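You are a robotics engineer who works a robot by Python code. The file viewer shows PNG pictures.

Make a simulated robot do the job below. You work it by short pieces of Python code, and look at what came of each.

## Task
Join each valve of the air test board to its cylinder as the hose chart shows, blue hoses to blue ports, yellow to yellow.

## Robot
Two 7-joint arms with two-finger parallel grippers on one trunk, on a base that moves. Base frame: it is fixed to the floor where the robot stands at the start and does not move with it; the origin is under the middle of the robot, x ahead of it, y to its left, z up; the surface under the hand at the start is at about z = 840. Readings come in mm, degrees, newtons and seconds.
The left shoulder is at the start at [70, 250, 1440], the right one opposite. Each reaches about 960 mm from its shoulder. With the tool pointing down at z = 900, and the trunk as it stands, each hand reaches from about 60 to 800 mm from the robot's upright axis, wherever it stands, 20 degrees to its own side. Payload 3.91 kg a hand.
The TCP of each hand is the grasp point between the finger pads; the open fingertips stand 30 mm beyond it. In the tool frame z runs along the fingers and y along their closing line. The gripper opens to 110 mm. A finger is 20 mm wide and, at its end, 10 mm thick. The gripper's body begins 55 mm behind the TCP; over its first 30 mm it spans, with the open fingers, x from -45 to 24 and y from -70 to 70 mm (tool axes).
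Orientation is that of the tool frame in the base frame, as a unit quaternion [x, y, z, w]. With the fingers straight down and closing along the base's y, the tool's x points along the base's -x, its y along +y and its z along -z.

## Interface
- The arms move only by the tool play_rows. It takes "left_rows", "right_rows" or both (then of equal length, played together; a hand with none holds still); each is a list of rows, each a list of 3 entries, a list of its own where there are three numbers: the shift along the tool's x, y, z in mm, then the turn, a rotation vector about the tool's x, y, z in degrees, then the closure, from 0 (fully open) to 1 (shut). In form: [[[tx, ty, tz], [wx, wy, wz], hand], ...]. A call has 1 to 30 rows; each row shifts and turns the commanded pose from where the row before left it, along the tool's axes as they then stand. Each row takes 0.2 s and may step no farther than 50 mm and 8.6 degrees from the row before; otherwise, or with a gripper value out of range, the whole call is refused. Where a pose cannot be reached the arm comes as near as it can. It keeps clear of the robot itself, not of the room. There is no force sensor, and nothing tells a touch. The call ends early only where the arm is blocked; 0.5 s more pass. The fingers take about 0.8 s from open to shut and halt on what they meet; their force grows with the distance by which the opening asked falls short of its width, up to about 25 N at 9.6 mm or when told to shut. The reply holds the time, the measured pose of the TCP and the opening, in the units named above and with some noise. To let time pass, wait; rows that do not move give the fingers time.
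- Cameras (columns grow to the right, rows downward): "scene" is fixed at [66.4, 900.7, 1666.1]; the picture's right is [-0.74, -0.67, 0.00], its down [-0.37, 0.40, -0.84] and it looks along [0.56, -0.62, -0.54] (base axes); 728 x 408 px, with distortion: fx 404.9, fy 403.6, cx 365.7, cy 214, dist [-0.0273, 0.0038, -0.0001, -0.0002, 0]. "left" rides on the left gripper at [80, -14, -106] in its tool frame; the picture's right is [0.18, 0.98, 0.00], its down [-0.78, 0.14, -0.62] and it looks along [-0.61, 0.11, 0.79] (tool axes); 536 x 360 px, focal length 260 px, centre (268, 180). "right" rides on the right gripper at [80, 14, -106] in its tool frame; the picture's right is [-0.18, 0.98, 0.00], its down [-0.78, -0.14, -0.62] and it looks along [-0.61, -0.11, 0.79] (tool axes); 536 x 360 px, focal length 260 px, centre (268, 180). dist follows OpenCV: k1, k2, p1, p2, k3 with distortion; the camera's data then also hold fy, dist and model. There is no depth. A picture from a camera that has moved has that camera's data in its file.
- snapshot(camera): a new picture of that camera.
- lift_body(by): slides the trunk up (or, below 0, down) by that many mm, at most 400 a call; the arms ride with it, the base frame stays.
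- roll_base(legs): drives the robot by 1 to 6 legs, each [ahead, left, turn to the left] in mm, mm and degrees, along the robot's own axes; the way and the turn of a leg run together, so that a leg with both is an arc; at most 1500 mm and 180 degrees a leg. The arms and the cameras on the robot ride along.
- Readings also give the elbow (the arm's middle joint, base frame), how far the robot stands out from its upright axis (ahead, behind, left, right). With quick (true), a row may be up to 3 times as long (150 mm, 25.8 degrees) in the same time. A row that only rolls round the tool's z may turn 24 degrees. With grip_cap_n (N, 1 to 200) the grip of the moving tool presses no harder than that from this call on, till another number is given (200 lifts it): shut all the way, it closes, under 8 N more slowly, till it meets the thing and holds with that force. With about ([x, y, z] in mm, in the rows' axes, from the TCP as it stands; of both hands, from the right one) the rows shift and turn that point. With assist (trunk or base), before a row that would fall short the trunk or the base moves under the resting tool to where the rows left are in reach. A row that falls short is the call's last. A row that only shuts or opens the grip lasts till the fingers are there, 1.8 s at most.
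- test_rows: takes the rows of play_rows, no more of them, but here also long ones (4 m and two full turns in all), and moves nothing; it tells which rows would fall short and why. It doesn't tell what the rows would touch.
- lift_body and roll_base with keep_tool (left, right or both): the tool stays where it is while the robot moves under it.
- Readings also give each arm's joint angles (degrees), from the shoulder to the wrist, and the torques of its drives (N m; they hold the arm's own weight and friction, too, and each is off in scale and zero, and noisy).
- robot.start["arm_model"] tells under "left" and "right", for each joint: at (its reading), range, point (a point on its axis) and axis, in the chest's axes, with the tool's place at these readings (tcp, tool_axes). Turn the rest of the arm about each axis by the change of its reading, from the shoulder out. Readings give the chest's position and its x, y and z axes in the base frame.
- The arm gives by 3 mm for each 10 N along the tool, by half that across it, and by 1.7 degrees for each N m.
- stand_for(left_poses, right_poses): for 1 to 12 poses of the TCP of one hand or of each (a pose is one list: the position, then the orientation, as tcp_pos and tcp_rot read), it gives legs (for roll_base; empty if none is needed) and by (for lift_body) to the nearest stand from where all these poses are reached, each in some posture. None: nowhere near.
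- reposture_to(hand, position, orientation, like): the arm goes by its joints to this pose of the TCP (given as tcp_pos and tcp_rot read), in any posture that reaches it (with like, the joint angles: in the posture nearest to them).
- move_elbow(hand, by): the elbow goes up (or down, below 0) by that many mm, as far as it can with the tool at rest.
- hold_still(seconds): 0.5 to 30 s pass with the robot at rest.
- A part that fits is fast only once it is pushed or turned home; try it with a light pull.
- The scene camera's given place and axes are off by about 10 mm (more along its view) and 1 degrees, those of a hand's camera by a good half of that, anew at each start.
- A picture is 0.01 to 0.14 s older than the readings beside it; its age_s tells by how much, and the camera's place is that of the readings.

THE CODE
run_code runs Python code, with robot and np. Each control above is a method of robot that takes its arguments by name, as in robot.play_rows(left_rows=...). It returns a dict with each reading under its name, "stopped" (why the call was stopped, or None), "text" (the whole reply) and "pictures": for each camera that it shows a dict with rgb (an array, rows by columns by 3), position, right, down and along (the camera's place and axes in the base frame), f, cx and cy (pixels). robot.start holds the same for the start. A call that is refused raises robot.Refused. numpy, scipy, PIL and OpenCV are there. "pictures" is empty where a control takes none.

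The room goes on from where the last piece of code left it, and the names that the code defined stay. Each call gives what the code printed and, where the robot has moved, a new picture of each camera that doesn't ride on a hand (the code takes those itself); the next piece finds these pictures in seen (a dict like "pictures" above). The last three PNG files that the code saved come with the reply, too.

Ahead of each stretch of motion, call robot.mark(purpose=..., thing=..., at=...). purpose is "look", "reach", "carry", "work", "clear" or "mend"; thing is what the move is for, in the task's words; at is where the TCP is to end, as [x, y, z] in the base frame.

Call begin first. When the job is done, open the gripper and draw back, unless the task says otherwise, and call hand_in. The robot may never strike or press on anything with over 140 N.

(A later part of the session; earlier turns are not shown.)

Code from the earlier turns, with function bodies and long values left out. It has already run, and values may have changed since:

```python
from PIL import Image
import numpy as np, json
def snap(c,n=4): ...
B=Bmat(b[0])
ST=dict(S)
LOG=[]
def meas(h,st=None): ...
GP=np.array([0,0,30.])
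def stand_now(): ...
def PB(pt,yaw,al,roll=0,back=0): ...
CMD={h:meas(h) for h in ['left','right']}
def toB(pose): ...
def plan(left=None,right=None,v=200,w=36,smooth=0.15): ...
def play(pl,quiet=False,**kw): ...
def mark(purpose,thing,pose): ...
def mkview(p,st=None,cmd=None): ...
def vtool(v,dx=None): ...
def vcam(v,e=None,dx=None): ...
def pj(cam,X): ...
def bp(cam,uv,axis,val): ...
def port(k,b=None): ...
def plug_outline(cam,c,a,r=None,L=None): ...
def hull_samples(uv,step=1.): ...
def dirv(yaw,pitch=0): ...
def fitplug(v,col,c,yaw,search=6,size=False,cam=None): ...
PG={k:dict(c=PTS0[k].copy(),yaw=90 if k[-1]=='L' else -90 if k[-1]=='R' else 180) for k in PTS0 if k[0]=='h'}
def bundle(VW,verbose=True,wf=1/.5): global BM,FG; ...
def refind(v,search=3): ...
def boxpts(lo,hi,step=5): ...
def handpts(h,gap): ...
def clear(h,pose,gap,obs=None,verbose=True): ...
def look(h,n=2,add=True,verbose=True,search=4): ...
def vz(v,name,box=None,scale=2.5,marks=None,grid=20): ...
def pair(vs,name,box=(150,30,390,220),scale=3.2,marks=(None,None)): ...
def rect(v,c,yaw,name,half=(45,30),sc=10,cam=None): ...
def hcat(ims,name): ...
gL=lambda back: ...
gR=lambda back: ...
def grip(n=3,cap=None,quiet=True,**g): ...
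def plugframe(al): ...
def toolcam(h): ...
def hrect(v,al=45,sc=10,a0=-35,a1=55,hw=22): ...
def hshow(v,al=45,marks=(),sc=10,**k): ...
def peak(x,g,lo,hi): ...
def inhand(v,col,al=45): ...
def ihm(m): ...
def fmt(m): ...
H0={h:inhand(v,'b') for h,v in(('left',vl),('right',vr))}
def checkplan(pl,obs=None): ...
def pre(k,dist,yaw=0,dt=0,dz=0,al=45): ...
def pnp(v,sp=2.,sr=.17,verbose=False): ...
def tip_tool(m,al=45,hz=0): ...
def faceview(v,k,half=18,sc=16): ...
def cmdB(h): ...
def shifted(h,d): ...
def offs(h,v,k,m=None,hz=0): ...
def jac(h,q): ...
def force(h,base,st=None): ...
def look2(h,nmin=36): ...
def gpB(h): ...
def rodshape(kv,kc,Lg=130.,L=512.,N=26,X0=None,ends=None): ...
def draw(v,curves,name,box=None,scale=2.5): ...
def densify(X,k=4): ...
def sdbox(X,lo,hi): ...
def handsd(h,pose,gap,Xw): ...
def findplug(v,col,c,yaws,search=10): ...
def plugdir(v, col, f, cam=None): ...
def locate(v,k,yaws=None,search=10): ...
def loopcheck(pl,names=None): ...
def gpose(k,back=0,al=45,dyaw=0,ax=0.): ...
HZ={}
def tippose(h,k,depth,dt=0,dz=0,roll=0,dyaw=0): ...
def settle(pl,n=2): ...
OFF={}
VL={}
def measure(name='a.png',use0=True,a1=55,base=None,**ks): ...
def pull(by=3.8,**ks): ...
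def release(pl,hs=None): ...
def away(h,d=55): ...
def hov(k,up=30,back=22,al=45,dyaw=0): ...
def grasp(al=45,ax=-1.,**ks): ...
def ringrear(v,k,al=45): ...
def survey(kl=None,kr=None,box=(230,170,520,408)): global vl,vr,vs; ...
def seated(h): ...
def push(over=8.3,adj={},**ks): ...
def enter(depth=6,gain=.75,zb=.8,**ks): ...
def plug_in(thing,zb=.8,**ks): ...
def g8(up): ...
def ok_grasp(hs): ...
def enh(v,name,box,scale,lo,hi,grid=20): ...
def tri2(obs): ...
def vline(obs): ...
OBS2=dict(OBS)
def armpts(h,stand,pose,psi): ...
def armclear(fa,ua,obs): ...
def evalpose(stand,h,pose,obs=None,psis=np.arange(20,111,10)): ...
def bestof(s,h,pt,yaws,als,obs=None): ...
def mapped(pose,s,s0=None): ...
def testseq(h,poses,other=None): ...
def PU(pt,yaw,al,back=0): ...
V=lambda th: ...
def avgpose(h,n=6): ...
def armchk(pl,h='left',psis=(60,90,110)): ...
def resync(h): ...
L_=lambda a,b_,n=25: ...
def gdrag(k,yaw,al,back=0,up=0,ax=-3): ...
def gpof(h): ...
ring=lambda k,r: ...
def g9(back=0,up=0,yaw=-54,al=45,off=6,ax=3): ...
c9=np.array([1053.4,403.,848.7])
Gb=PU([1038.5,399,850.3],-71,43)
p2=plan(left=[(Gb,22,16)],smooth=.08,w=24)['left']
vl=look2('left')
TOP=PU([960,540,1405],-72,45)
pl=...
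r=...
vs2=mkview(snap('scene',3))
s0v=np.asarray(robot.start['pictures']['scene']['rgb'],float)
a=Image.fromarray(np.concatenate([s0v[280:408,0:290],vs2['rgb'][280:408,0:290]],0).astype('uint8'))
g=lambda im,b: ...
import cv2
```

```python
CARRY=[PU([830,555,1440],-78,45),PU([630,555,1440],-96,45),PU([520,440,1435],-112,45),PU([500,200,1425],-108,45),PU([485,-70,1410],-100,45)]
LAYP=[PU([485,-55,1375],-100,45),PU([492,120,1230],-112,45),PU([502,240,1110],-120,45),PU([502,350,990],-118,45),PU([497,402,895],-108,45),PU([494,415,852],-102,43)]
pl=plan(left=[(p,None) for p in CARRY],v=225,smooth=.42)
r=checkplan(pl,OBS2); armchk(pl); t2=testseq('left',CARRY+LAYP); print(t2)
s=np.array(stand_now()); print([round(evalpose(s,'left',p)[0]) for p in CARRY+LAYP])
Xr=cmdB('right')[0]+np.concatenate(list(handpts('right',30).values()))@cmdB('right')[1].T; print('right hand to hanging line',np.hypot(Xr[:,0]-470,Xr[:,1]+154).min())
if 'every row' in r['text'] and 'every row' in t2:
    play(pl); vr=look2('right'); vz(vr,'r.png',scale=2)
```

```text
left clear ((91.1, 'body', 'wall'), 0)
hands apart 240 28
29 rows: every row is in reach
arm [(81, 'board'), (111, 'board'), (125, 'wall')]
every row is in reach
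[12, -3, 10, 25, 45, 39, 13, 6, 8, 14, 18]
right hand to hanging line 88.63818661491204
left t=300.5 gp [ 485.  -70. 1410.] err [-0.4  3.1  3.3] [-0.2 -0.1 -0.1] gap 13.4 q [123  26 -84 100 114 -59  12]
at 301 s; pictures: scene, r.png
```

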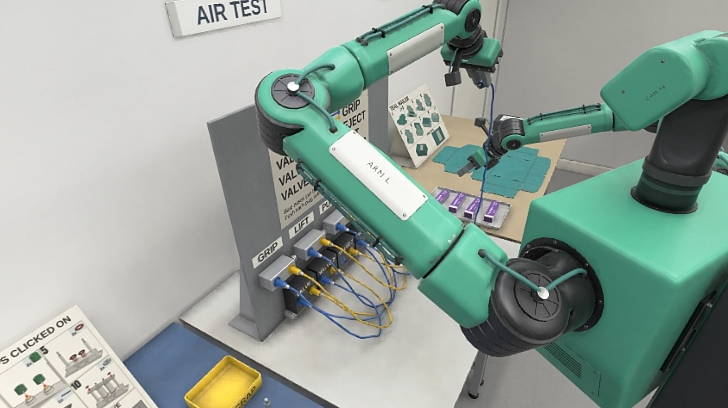

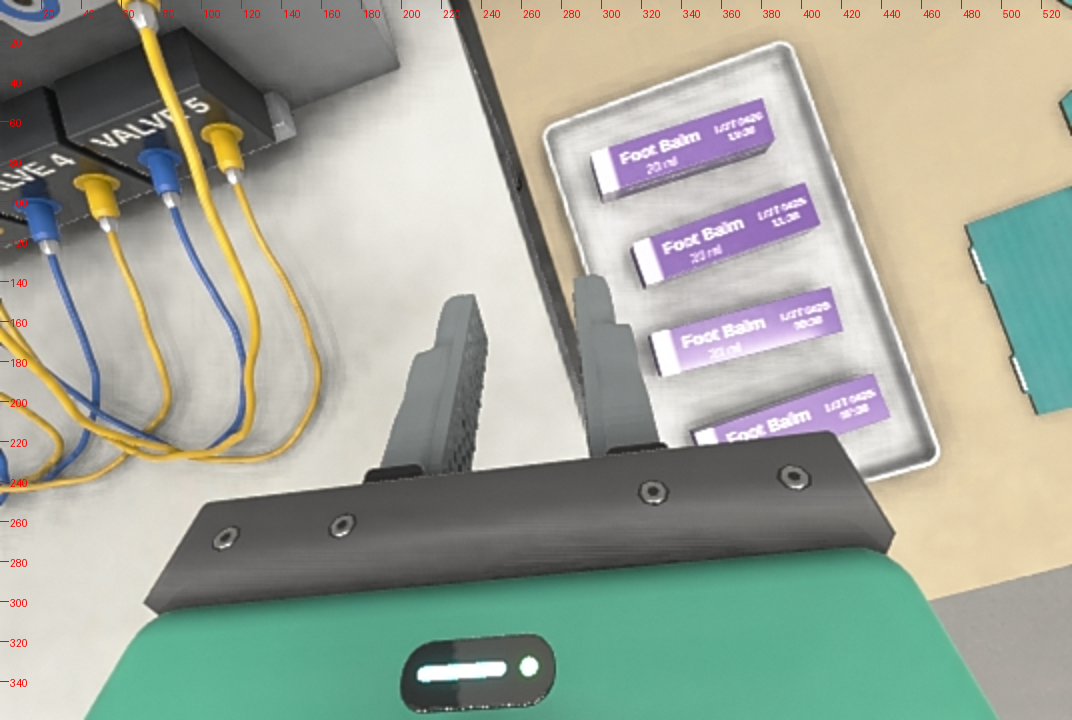

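```python
LAYP[-1]=PU([494,415,851.5],-102,43)
pl=plan(left=[(p,None,v_) for p,v_ in zip(LAYP,(110,170,190,190,150,70))],smooth=.25)
r=checkplan(pl,OBS2); armchk(pl); loopcheck(pl)
if 'every row' in r['text']:
    play(settle(pl,1)); vr=look2('right'); vz(vr,'r.png',scale=2); vs=mkview(snap('scene',2)); vz(vs,'s.png',(340,190,520,330),6)
```

```text
left clear ((2.3, 'finger', 'table'), 28)
hands apart 236 2
29 rows: every row is in reach
arm [(58, 'post'), (58, 'post'), (58, 'post')]
left loops []
left t=308.8 gp [494.  415.  851.5] err [-0.3  1.3 -0.7] [-0.  -0.1 -0.4] gap 13.4 q [  74   98 -131  126  135  -20 -104]
at 309 s; pictures: scene, r.png, s.png
```

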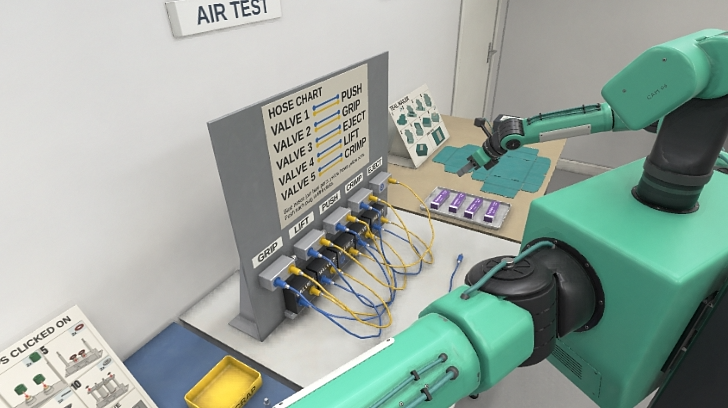

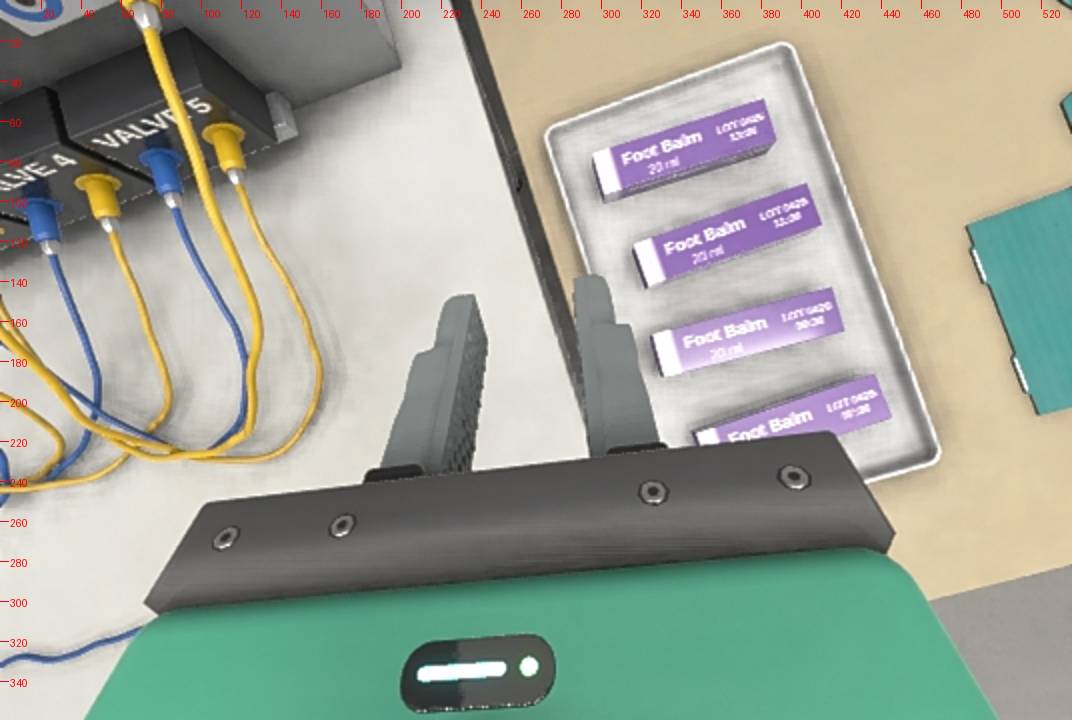

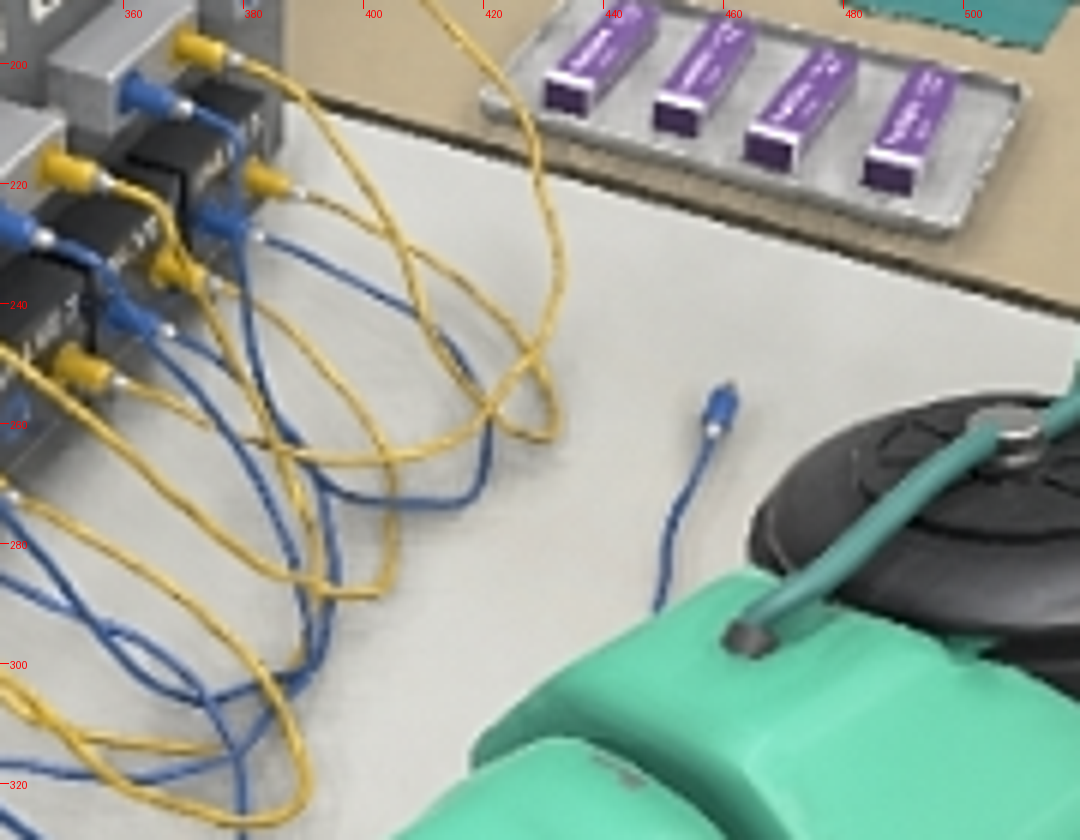

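```python
cs=vcam(vs); c=bp(cs,(459.5,257.3),2,848.7); h_=bp(cs,(453,273),2,845); print(c.round(),h_.round()); yw=np.degrees(np.arctan2(*(c-h_)[[1,0]])); print(yw)
PG['h9R']=dict(c=c,yaw=-88); PG['h9L']=dict(c=np.array([494,415,848.7])+1*dirv(78),yaw=79)
gl=hov('h9L',18); gr=hov('h9R',20)
pl=release(plan(left=[(PU([495,421,875],-102,47),30,70),(PB([502,418,880],78,90),30),(gl,30)],right=[(PB([540,-230,985],-50,47),30),(gr,30)],v=150,w=38),hs=['left'])
r=checkplan(pl,OBS2); loopcheck(pl); armchk(pl)
if 'every row' in r['text']:
    mark('reach','blue hose for valve 3 and EJECT',gpose('h9L'))
    play(settle(pl,1)); survey('h9L','h9R')
```

```text
[ 504. -137.  849.] [497. -61. 845.]
-85.11905918238953
left clear ((2.3, 'finger', 'table'), 0)
right clear ((35.2, 'finger', 'table'), 17)
hands apart 105 17
18 rows: every row is in reach
left loops []
right loops []
arm [(34, 'post'), (58, 'post'), (58, 'post')]
left t=314.5 gp [491.2 400.7 882.2] err [0.1 1.7 0.2] [-0.4  0.1  0.1] gap 30.3 q [  73   44 -117  131   72 -111   27]
right t=314.5 gp [ 503.  -121.8  884.2] err [ 0.4  1.3 -0.7] [-0.1 -0.2  0.3] gap 30.2 q [  78   15 -111  100   49 -107  -32]
h9L [492.7 418.9 848.7] yaw 79.1 / 79.2 q 0.91 moved [-1.5  2.9]
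h9R [ 502.6 -138.1  848.7] yaw -83.8 / -83.1 q 0.95 moved [-0.9 -0.8]
at 314 s; pictures: scene, l.png, r.png, s.png
```

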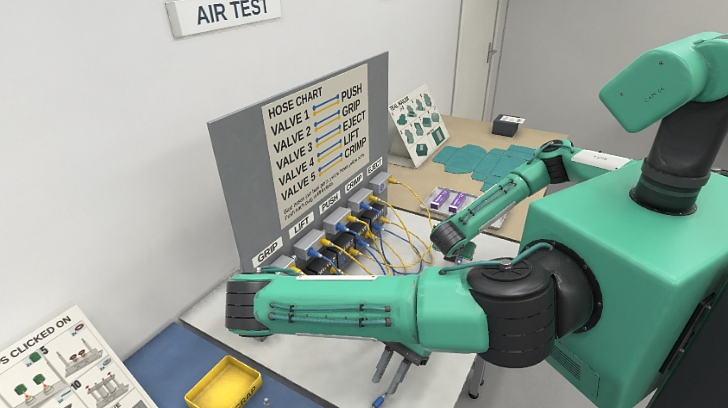

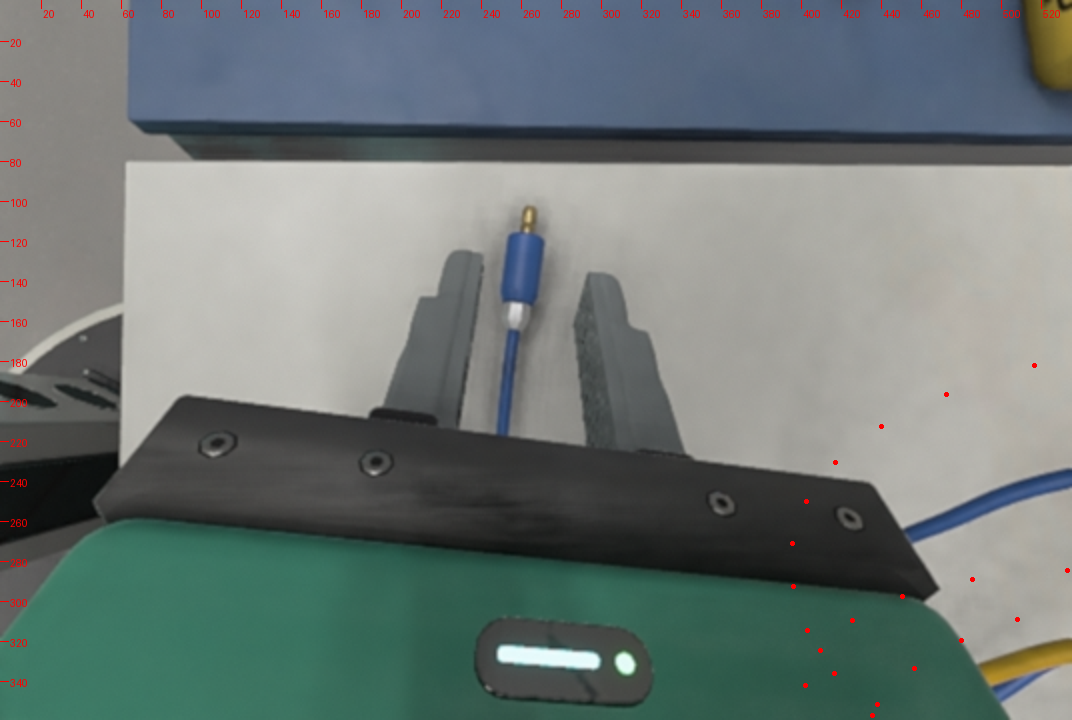

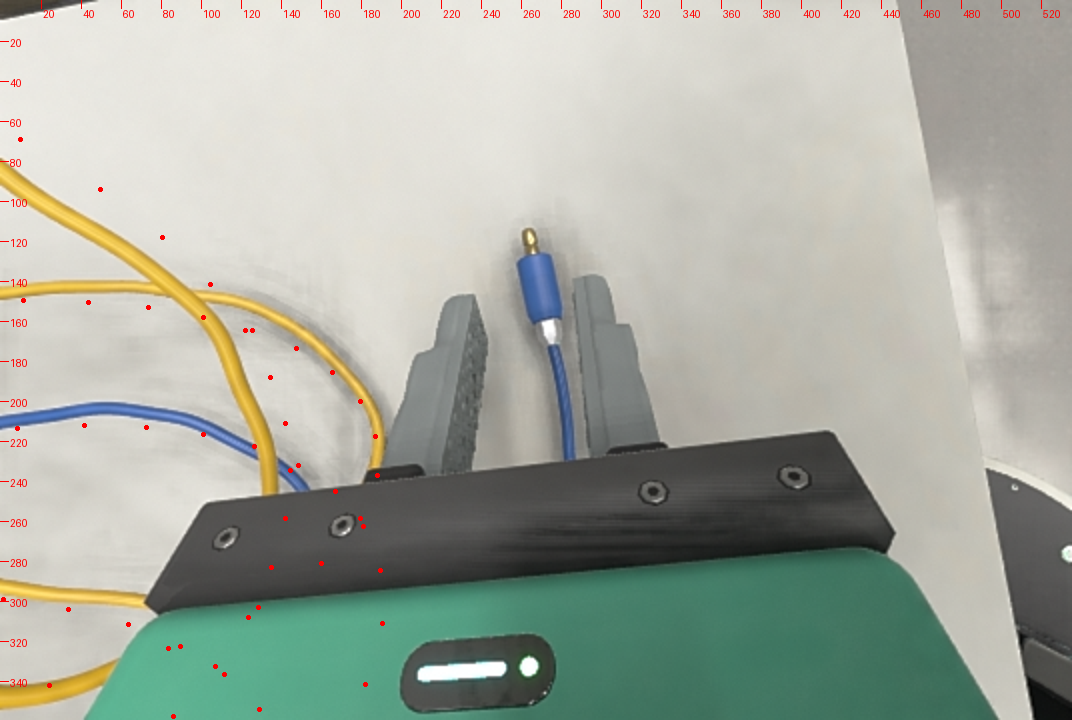

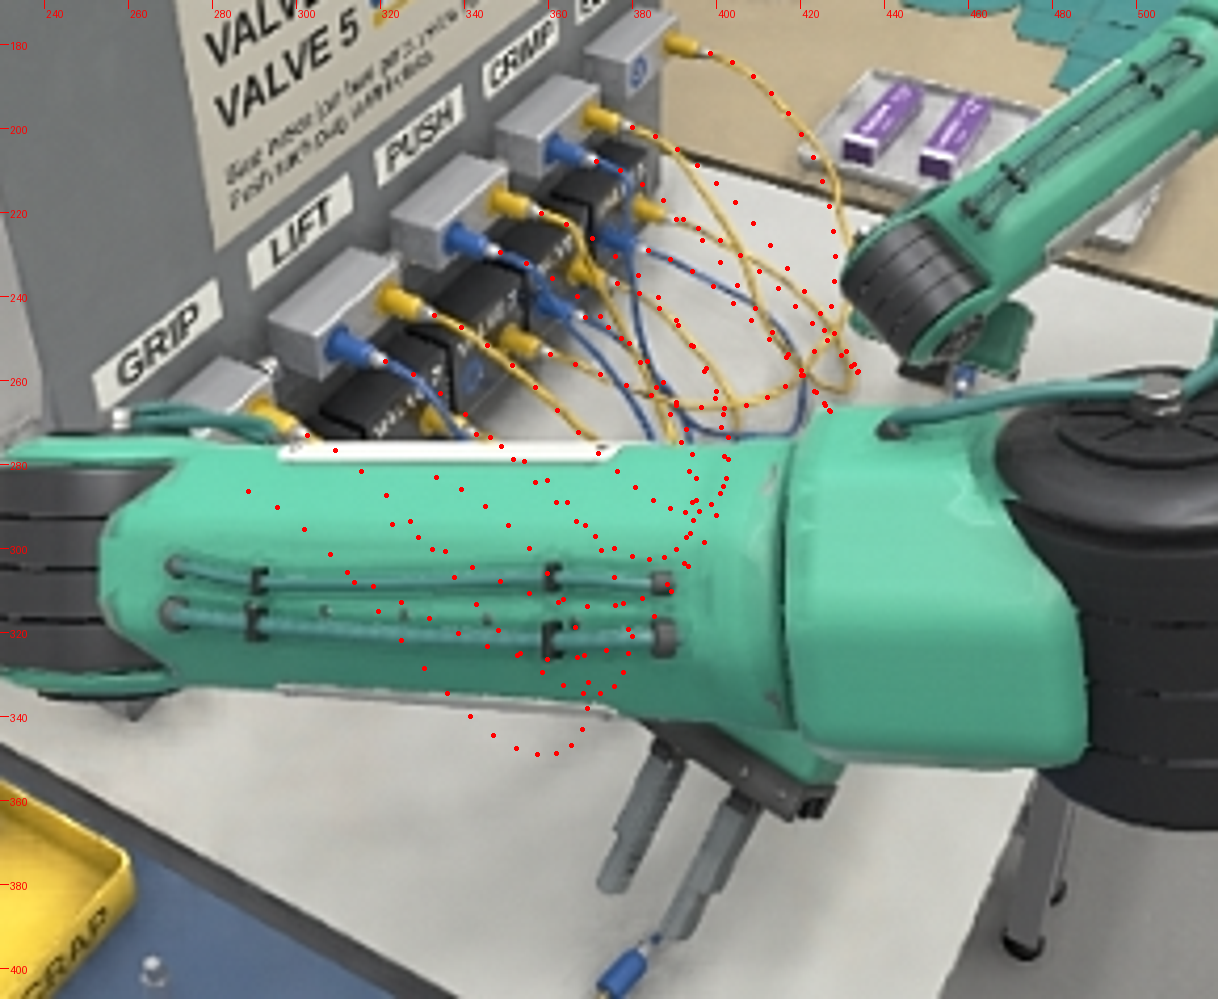

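```python
for h in CMD:
    a=avgpose(h,1); m=meas(h)
    print(h,[np.round(B.T@(x[0]-CMD[h][0]),1) for x in(a,m)])
grasp(ax=.1,left='h9L',right='h9R'); print(ok_grasp(['left','right']))
```

```text
left sd [0. 0. 0.] ['stopped', 'text', 'taken', 'pictures']
left [array([-1.5,  2.2,  0.4]), array([0.1, 1.7, 0.2])]
right sd [0. 0. 0.] ['stopped', 'text', 'taken', 'pictures']
right [array([ 1.2,  1.7, -1.7]), array([ 0.4,  1.3, -0.7])]
left loops []
right loops []
left t=317.2 gp [492.7 419.  848.6] err [0.8 0.6 0.2] [-0.2 -0.2 -0.1] gap 14.0 q [  73   44 -124  129   68 -106   26]
right t=317.2 gp [ 502.6 -138.2  848.6] err [ 0.3  0.2 -0.4] [ 0.  -0.2 -0.3] gap 13.8 q [  79   16 -118   99   47  -99  -32]
left tip=23.0 front=11.9 rear=-14.6 fer=-25.6 jt=0.3 jf=0.2 jh=0.2 yaw=0.2 len 48.6 hz 0.2
right tip=23.7 front=12.2 rear=-14.6 fer=-25.3 jt=0.3 jf=0.1 jh=-0.5 yaw=0.9 len 49.1 hz 0.5
True
at 317 s; pictures: scene, g.png
```

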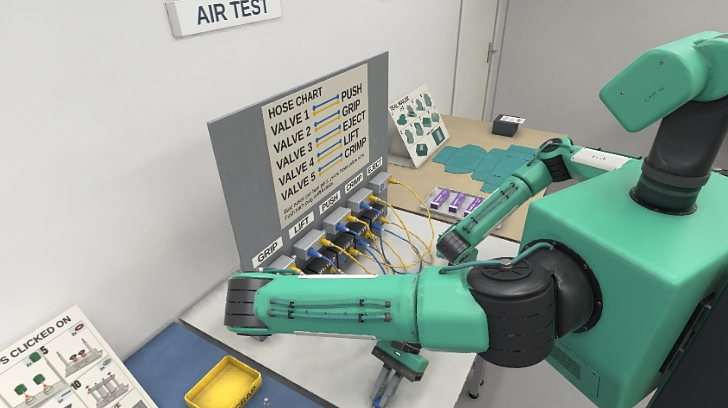

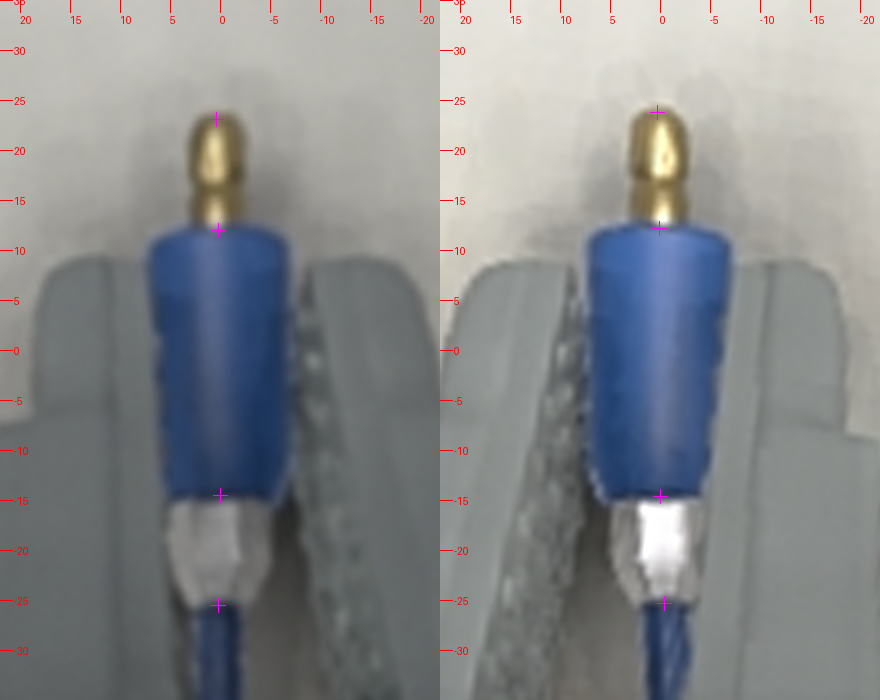

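```python
ks=dict(left='V3b',right='EJECTb')
yl,yr=PG['h9L']['yaw'],PG['h9R']['yaw']; gl,gr=gpof('left'),gpof('right')
Lw=[(PB(gl+[8,-25,45],yl-4,45),None,130),(PB([572,295,1020],50,45),None),(PB([672,165,1090],18,45),None),(PB([728,83,1060],0,45),None),(PB([728,84,950],0,45),None,120),(tippose('left','V3b',-34,-3,12),None,90),(tippose('left','V3b',-9,0,-.3),None,50)]
Rw=[(PB(gr+[0,4,45],yr+3,45),None,130),(PB([540,-155,1015],-57,45),None,110),(PB([640,-165,1080],-22,45),None,110),(PB([703,-150,1068],-3,45),None,80),(tippose('right','EJECTb',-36,0,10),None,45),(tippose('right','EJECTb',-9,-.6,1.1),None,45)]
pl=settle(plan(left=Lw,right=Rw,v=190,w=36),2)
r=checkplan(pl,OBS2); loopcheck(pl); armchk(pl)
for i in range(0,len(pl['left']),2):
    a,b_=[toB(pl[h][i][:2]) for h in('left','right')]; a=a[0]+a[1]@GP; b_=b_[0]+b_[1]@GP
    print(i,a.round(),b_.round(),round(np.linalg.norm(a-b_)))
```

```text
left clear ((3.9, 'finger', 'table'), 0)
right clear ((5.6, 'finger', 'table'), 0)
hands apart 80 8
29 rows: every row is in reach
left loops [('B', (-13, 'body'), 22), ('A', (-24, 'body'), 23)]
right loops []
arm [(8, 'post'), (78, 'board'), (77, 'board')]
0 [493. 417. 853.] [ 503. -138.  855.] 554
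2 [501. 397. 887.] [ 505. -136.  895.] 533
4 [526. 360. 938.] [ 516. -142.  938.] 502
6 [556. 318. 991.] [ 529. -149.  980.] 468
8 [ 593.  269. 1033.] [ 549. -156. 1018.] 427
10 [ 635.  214. 1064.] [ 586. -160. 1044.] 378
12 [ 677.  157. 1082.] [ 624. -163. 1068.] 325
14 [ 716.  101. 1064.] [ 657. -161. 1076.] 269
16 [ 728.   84. 1025.] [ 688. -154. 1071.] 245
18 [728.  84. 982.] [ 709. -149. 1060.] 247
20 [729.  87. 941.] [ 719. -148. 1046.] 258
22 [734.  95. 913.] [ 732. -148. 1033.] 271
24 [749.  98. 902.] [ 748. -148. 1027.] 275
26 [756.  98. 899.] [ 755. -148. 1025.] 277
28 [756.  98. 899.] [ 755. -148. 1025.] 277
at 317 s; pictures: scene
```

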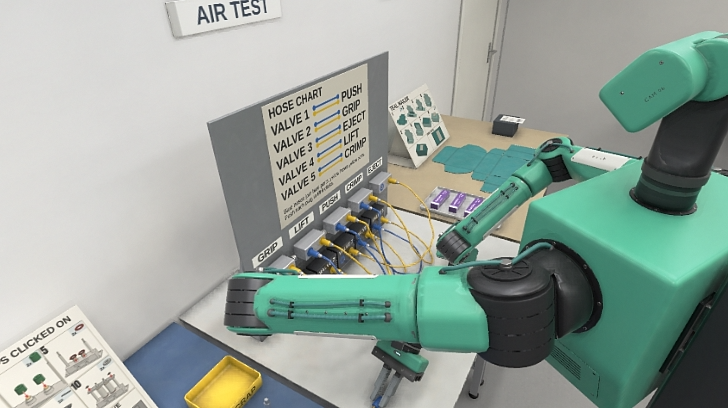

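```python
mark('carry','blue hose to valve 3 and EJECT',tippose('left','V3b',-9,0,0))
play(pl); BASE=LOG[-1]; measure(**ks); pair([VL['left'],VL['right']],'p.png',(0,0,536,260),1.4); print(list(VL['left']['ports']),list(VL['right']['ports']))
```

```text
left t=323.4 gp [755.6  98.3 898.9] err [-0.1 -0.   2. ] [-0.3  0.1 -0.1] gap 14.0 q [  91   26 -125  102   40  -78  -54]
right t=323.4 gp [ 754.8 -148.  1025. ] err [ 0.3 -0.   0.5] [-0.  -0.4 -0.4] gap 13.8 q [  99   21 -117   83   63  -32 -125]
left V3b n 5 tip-port [-9.6  0.3  0.9] tool-cmd [-0.6  0.6  1.3] slip -0.0 | d: tip=nan front=-0.9 rear=-0.1 fer=0.0 jt=nan jf=2.3 jh=-0.1 yaw=nan 
right EJECTb n 6 tip-port [-9.3 -1.   1.6] tool-cmd [-0.4 -0.1  0.1] slip -0.1 | d: tip=3.4 front=0.1 rear=-0.3 fer=0.0 jt=-0.5 jf=0.0 jh=0.1 yaw=-0.7 
['V2b', 'V2y', 'V3y', 'V4b', 'V4y'] ['V3y', 'V4y', 'CRIMPb', 'CRIMPy', 'EJECTb', 'EJECTy']
at 323 s; pictures: scene, a.png, p.png
```

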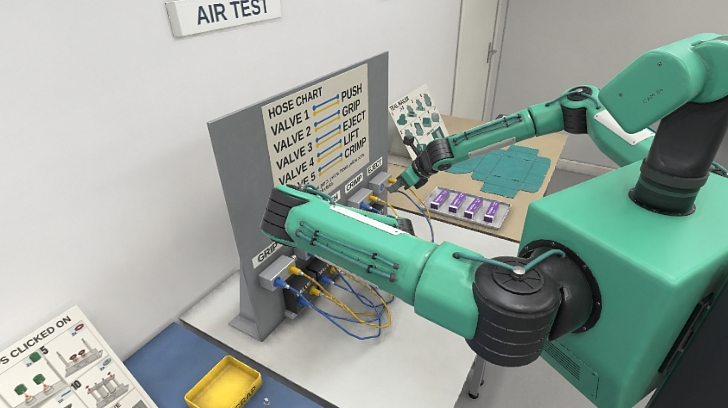

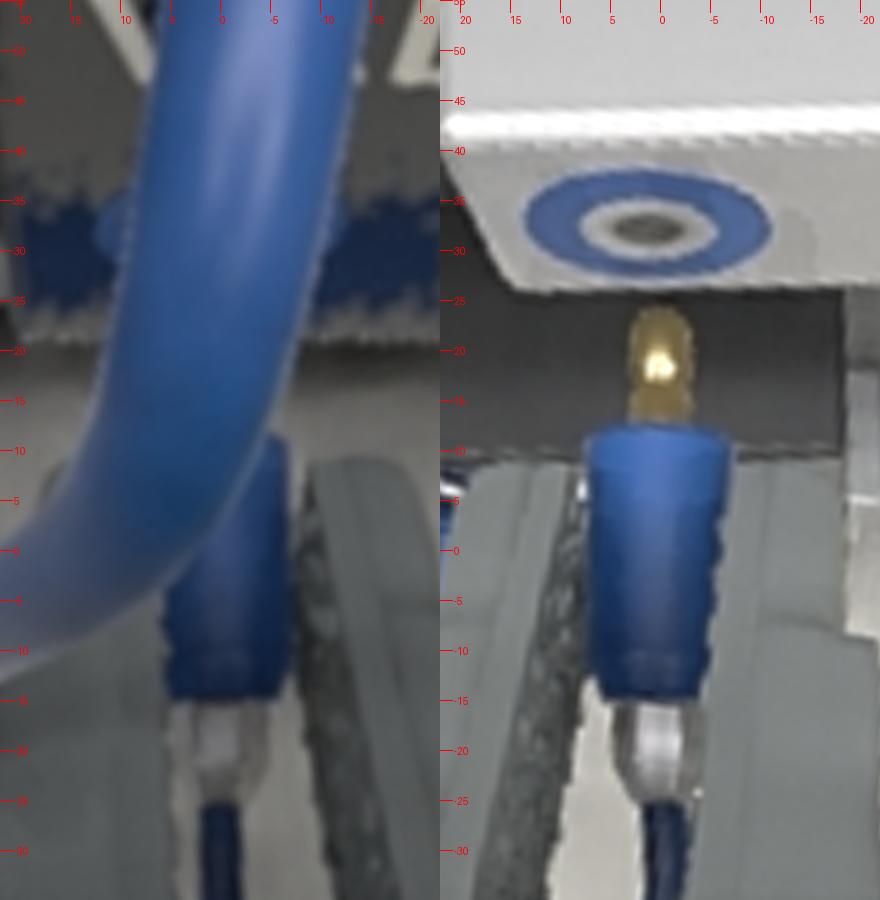

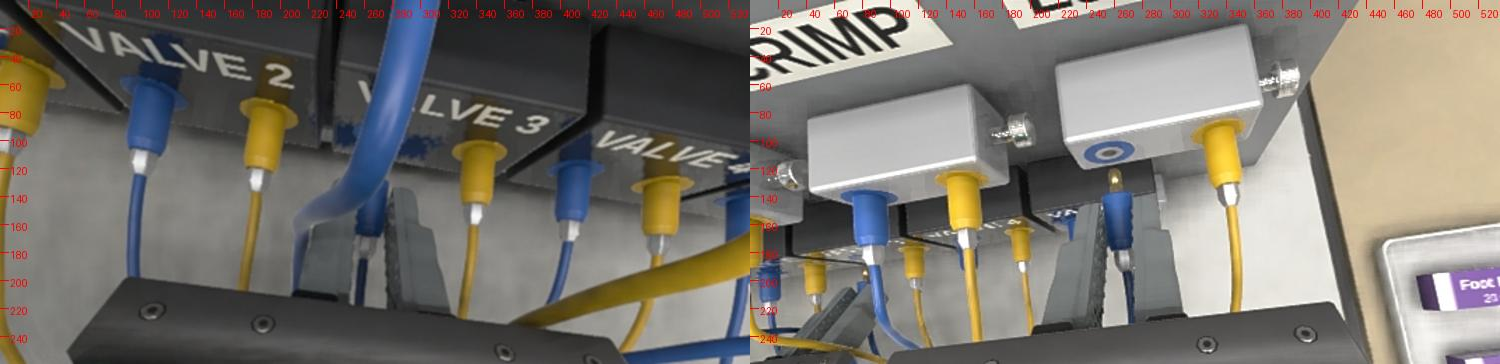

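```python
v=VL['left']; pnp(v,verbose=True); p,R=vtool(v); tip=p+R@tip_tool(H0['left'],45,HZ['left'])
vr=VL['right']; c=vcam(vr); print(pj(c,np.array([tip,port('V3b'),tip+[0,0,1],tip+[0,1,0]])).round(2))
draw(vr,[([tip,port('V3b'),port('V3y'),port('V2y')],'red')],'r.png',(35,160,135,225),12)
```

```text
pnp 5 [ 0.14  0.38  0.37 -0.13 -0.   -0.02] res [ 0.1  0.  -0.1 -0.  -0.   0.  -0.  -0.   0.   0. ]
[[ 81.27 190.66]
 [ 81.83 183.15]
 [ 80.6  190.59]
 [ 80.55 190.78]]
at 323 s; pictures: r.png
```

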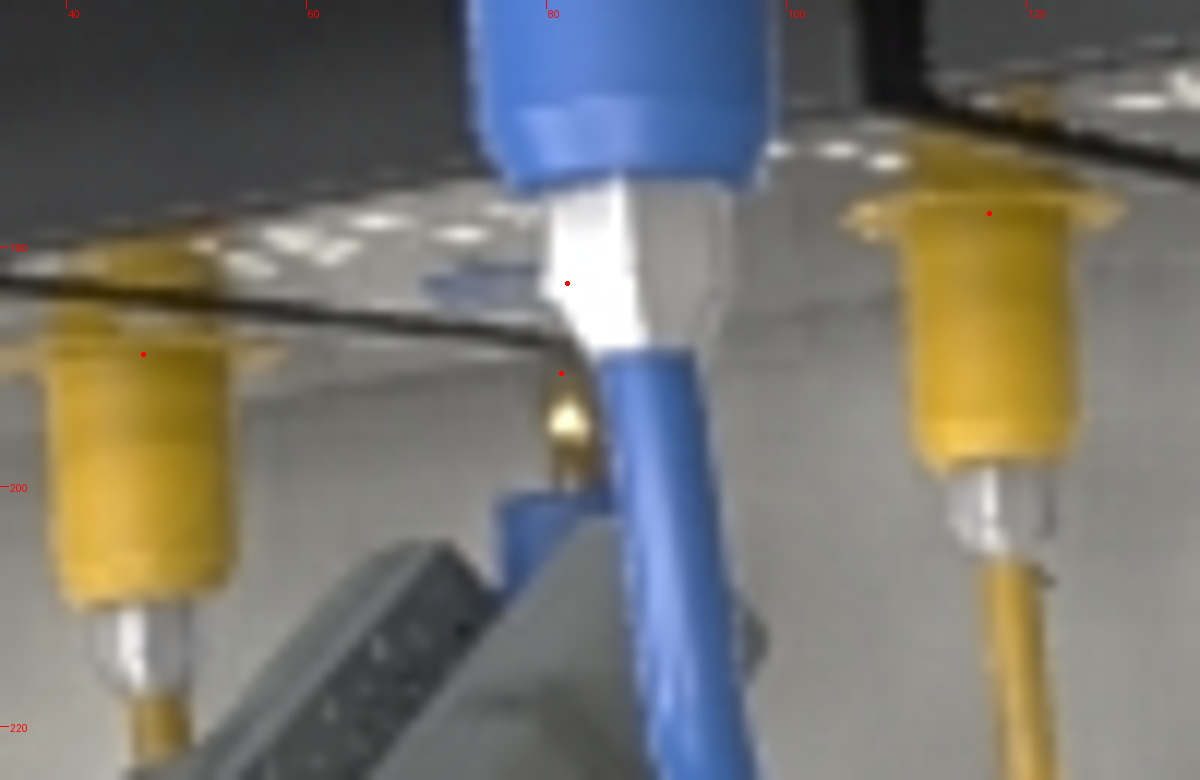

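```python
mark('work','blue hose into valve 3 and EJECT',tippose('left','V3b',12.8))
ok=enter(zb=1.25,**ks); print(ok)
vz(VL['right'],'r.png',(30,160,140,240),8)
```

```text
left V3b n 5 tip-port [ 3.7 -0.2  1.1] tool-cmd [-2.8  0.1  1.3] slip 9.0 | d: tip=5.8 front=5.6 rear=9.0 fer=7.4 jt=-4.9 jf=-2.9 jh=0.5 yaw=-7.1 F [ 4.6 -1.9  2.4]
right EJECTb n 5 tip-port [4.1 0.3 0.8] tool-cmd [-2.3  0.2 -0.3] slip -0.2 | d: tip=-2.7 front=0.1 rear=-0.3 fer=-0.0 jt=-0.1 jf=0.1 jh=-0.0 yaw=-0.1 F [ 6.  -0.1 -1.4]
False
at 325 s; pictures: scene, a.png, r.png
```

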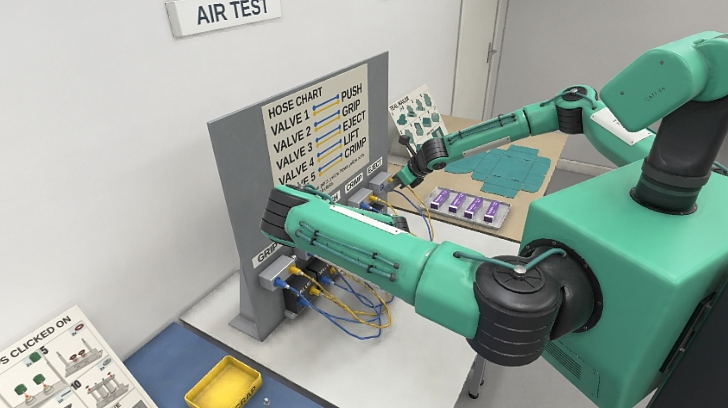

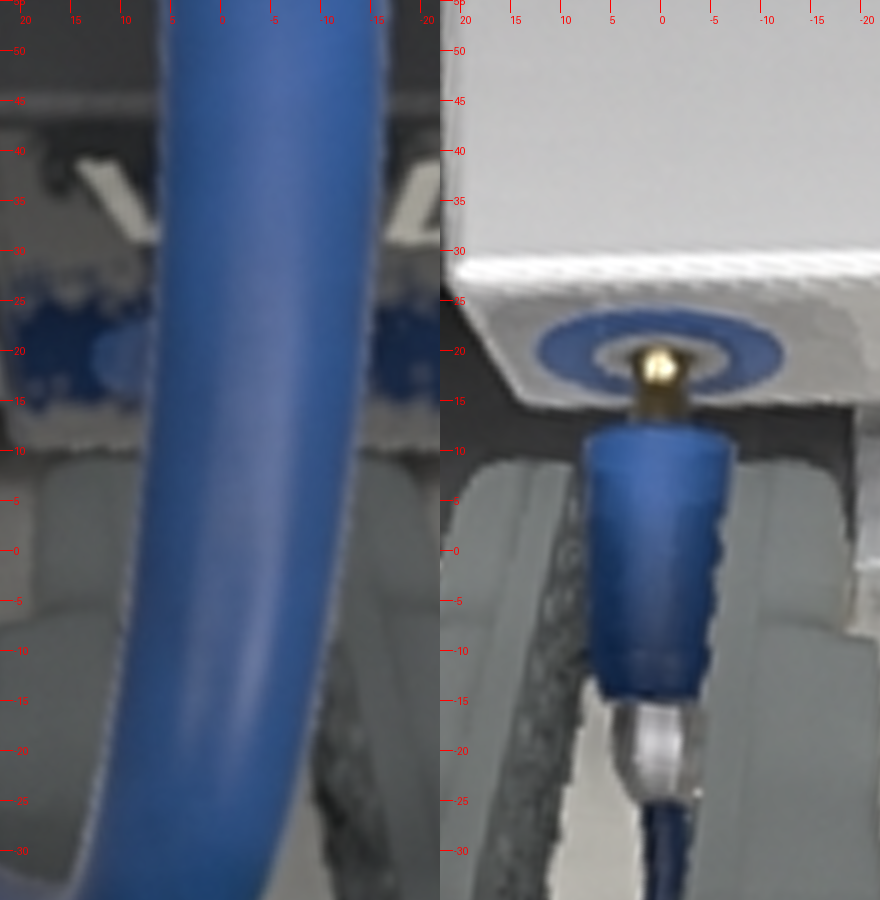

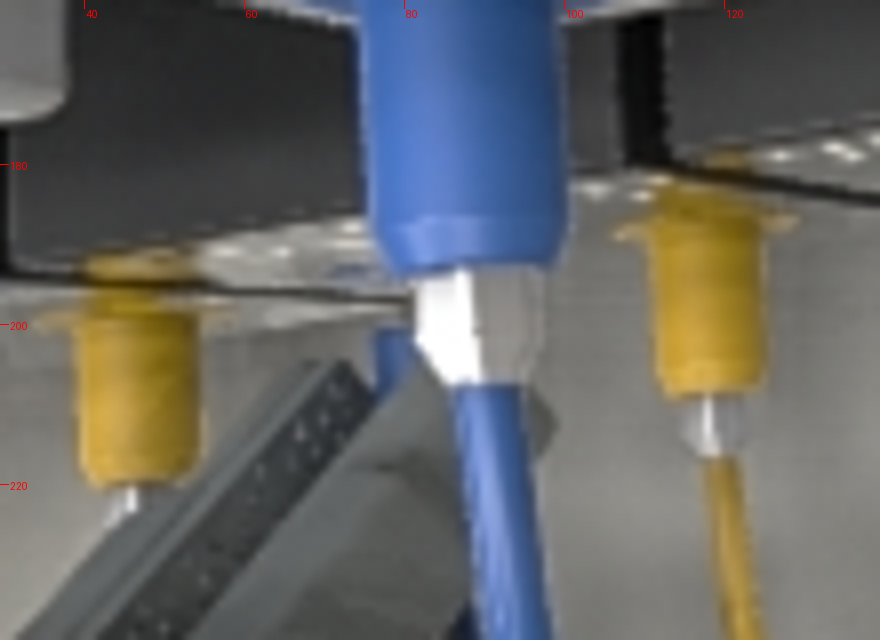

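```python
side0=VL['right']
OFF['left']['slip']=-.2
ims=push(over=9.8,adj={h:[0,-.6*OFF[h]['o'][1],np.clip(.6*(1.25-OFF[h]['o'][2]),-.3,1.2)] for h in ks},**ks)
vz(VL['right'],'r.png',(30,170,140,250),10); vz(VL['left'],'l.png',scale=2)
```

```text
left V3b n 5 tip-port [12.6  0.   1.1] tool-cmd [-9.8  0.2  1.6] slip 9.6 | d: tip=18.6 front=14.9 rear=9.6 fer=7.0 jt=2.1 jf=0.8 jh=2.7 yaw=-0.7 F [17.8 -4.9 -0. ]
right EJECTb n 5 tip-port [13.2  0.   0.5] tool-cmd [-10.4  -0.3  -3. ] slip -0.2 | d: tip=1.4 front=1.9 rear=-0.3 fer=-0.1 jt=-4.5 jf=-2.5 jh=0.0 yaw=-5.3 F [16.7 -0.5  1.1]
{'left': (np.float64(22.6), 33.95), 'right': (np.float64(12.5), 29.08)}
at 327 s; pictures: scene, a.png, r.png, l.png
```

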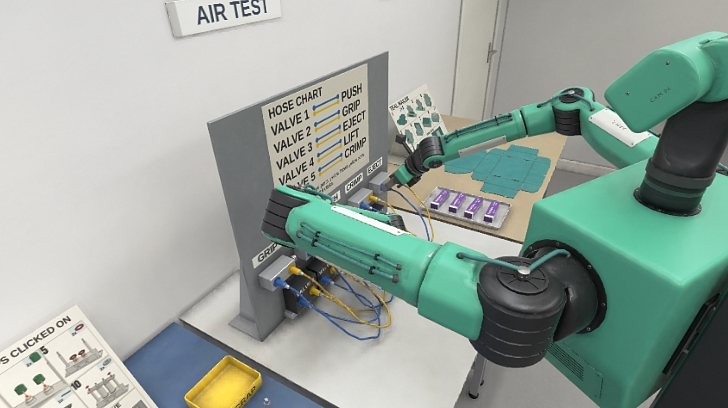

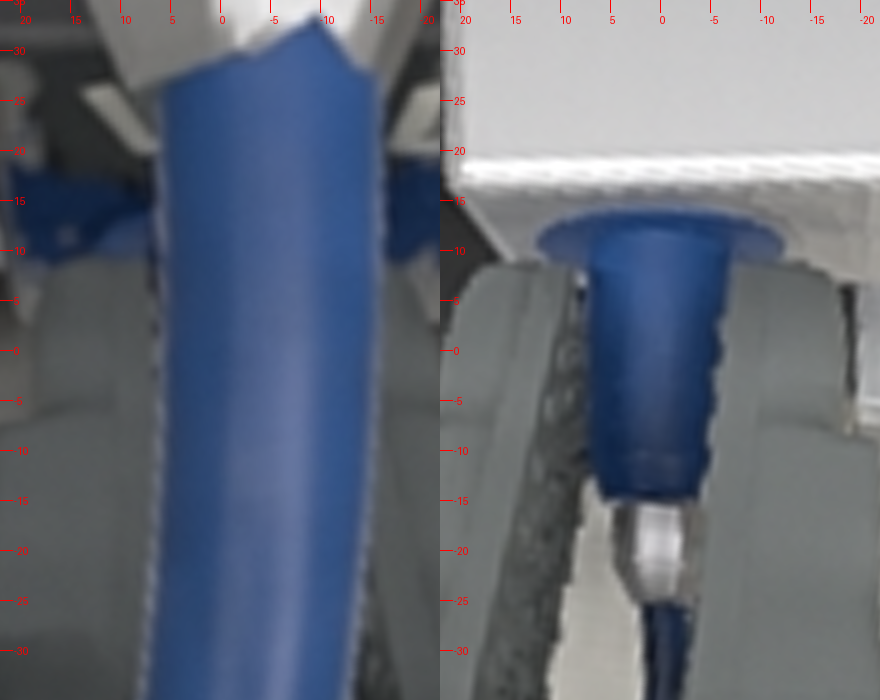

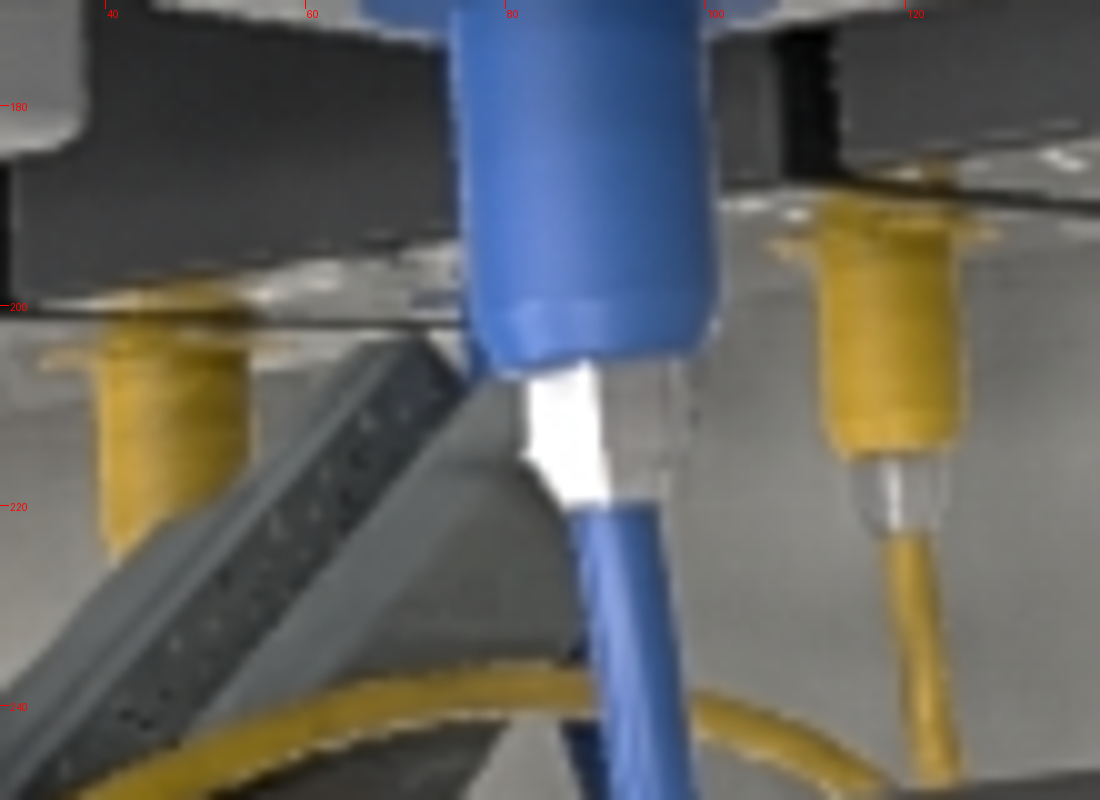

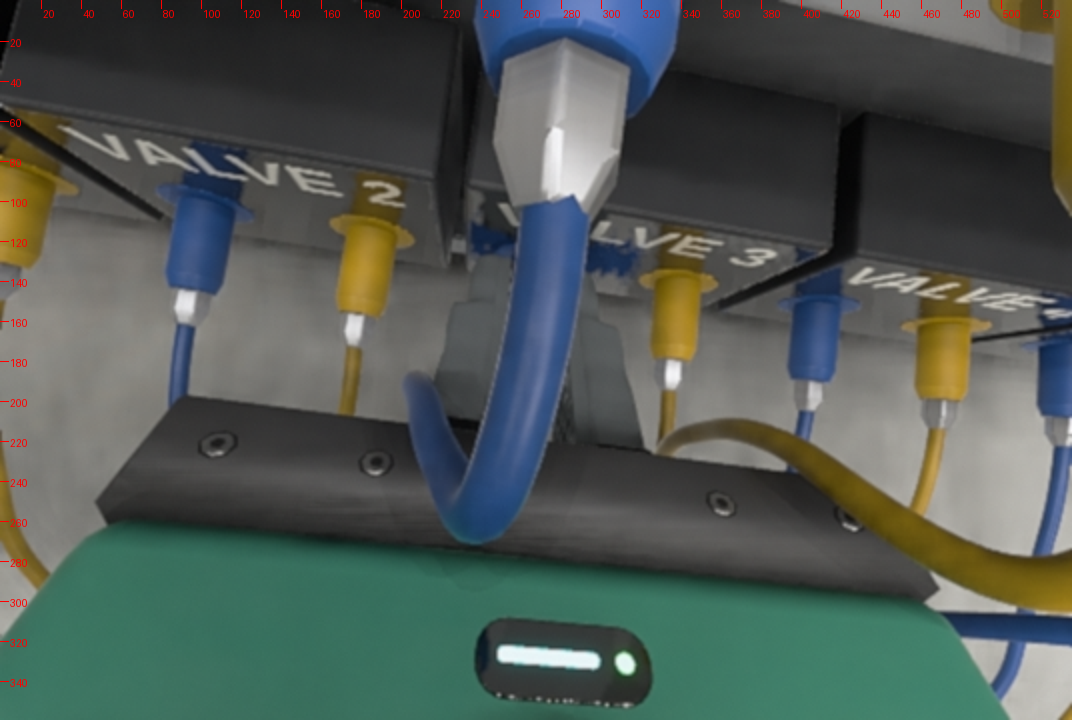

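```python
OFF['left']['slip']=-.3; print(seated('left'))
ims=pull(by=4.3,**ks); hcat(ims,'a.png'); OFF['left']['slip']=-.3; print(seated('left'),ringrear(VL['right'],'EJECTb',45))
vz(VL['right'],'r.png',(30,170,140,250),10)
```

```text
12.651207687068913
left V3b n 5 tip-port [12.5  0.1  1.5] tool-cmd [3.9 0.3 1.2] slip -5.9 | d: tip=nan front=nan rear=-5.9 fer=-3.2 jt=nan jf=nan jh=0.7 yaw=nan F [-5.2 -1.5 -1.9]
right EJECTb n 5 tip-port [13.   0.1  0.8] tool-cmd [ 4.8  0.3 -0.9] slip -0.2 | d: tip=-0.3 front=2.4 rear=-0.3 fer=-0.0 jt=1.4 jf=0.1 jh=-0.1 yaw=1.7 F [-6.5  2.  -0.9]
left depth pushed 12.7 pulled 7.1
right depth pushed 12.5 pulled 12.4
12.694014483266482 29.63
at 328 s; pictures: scene, a.png, r.png
```

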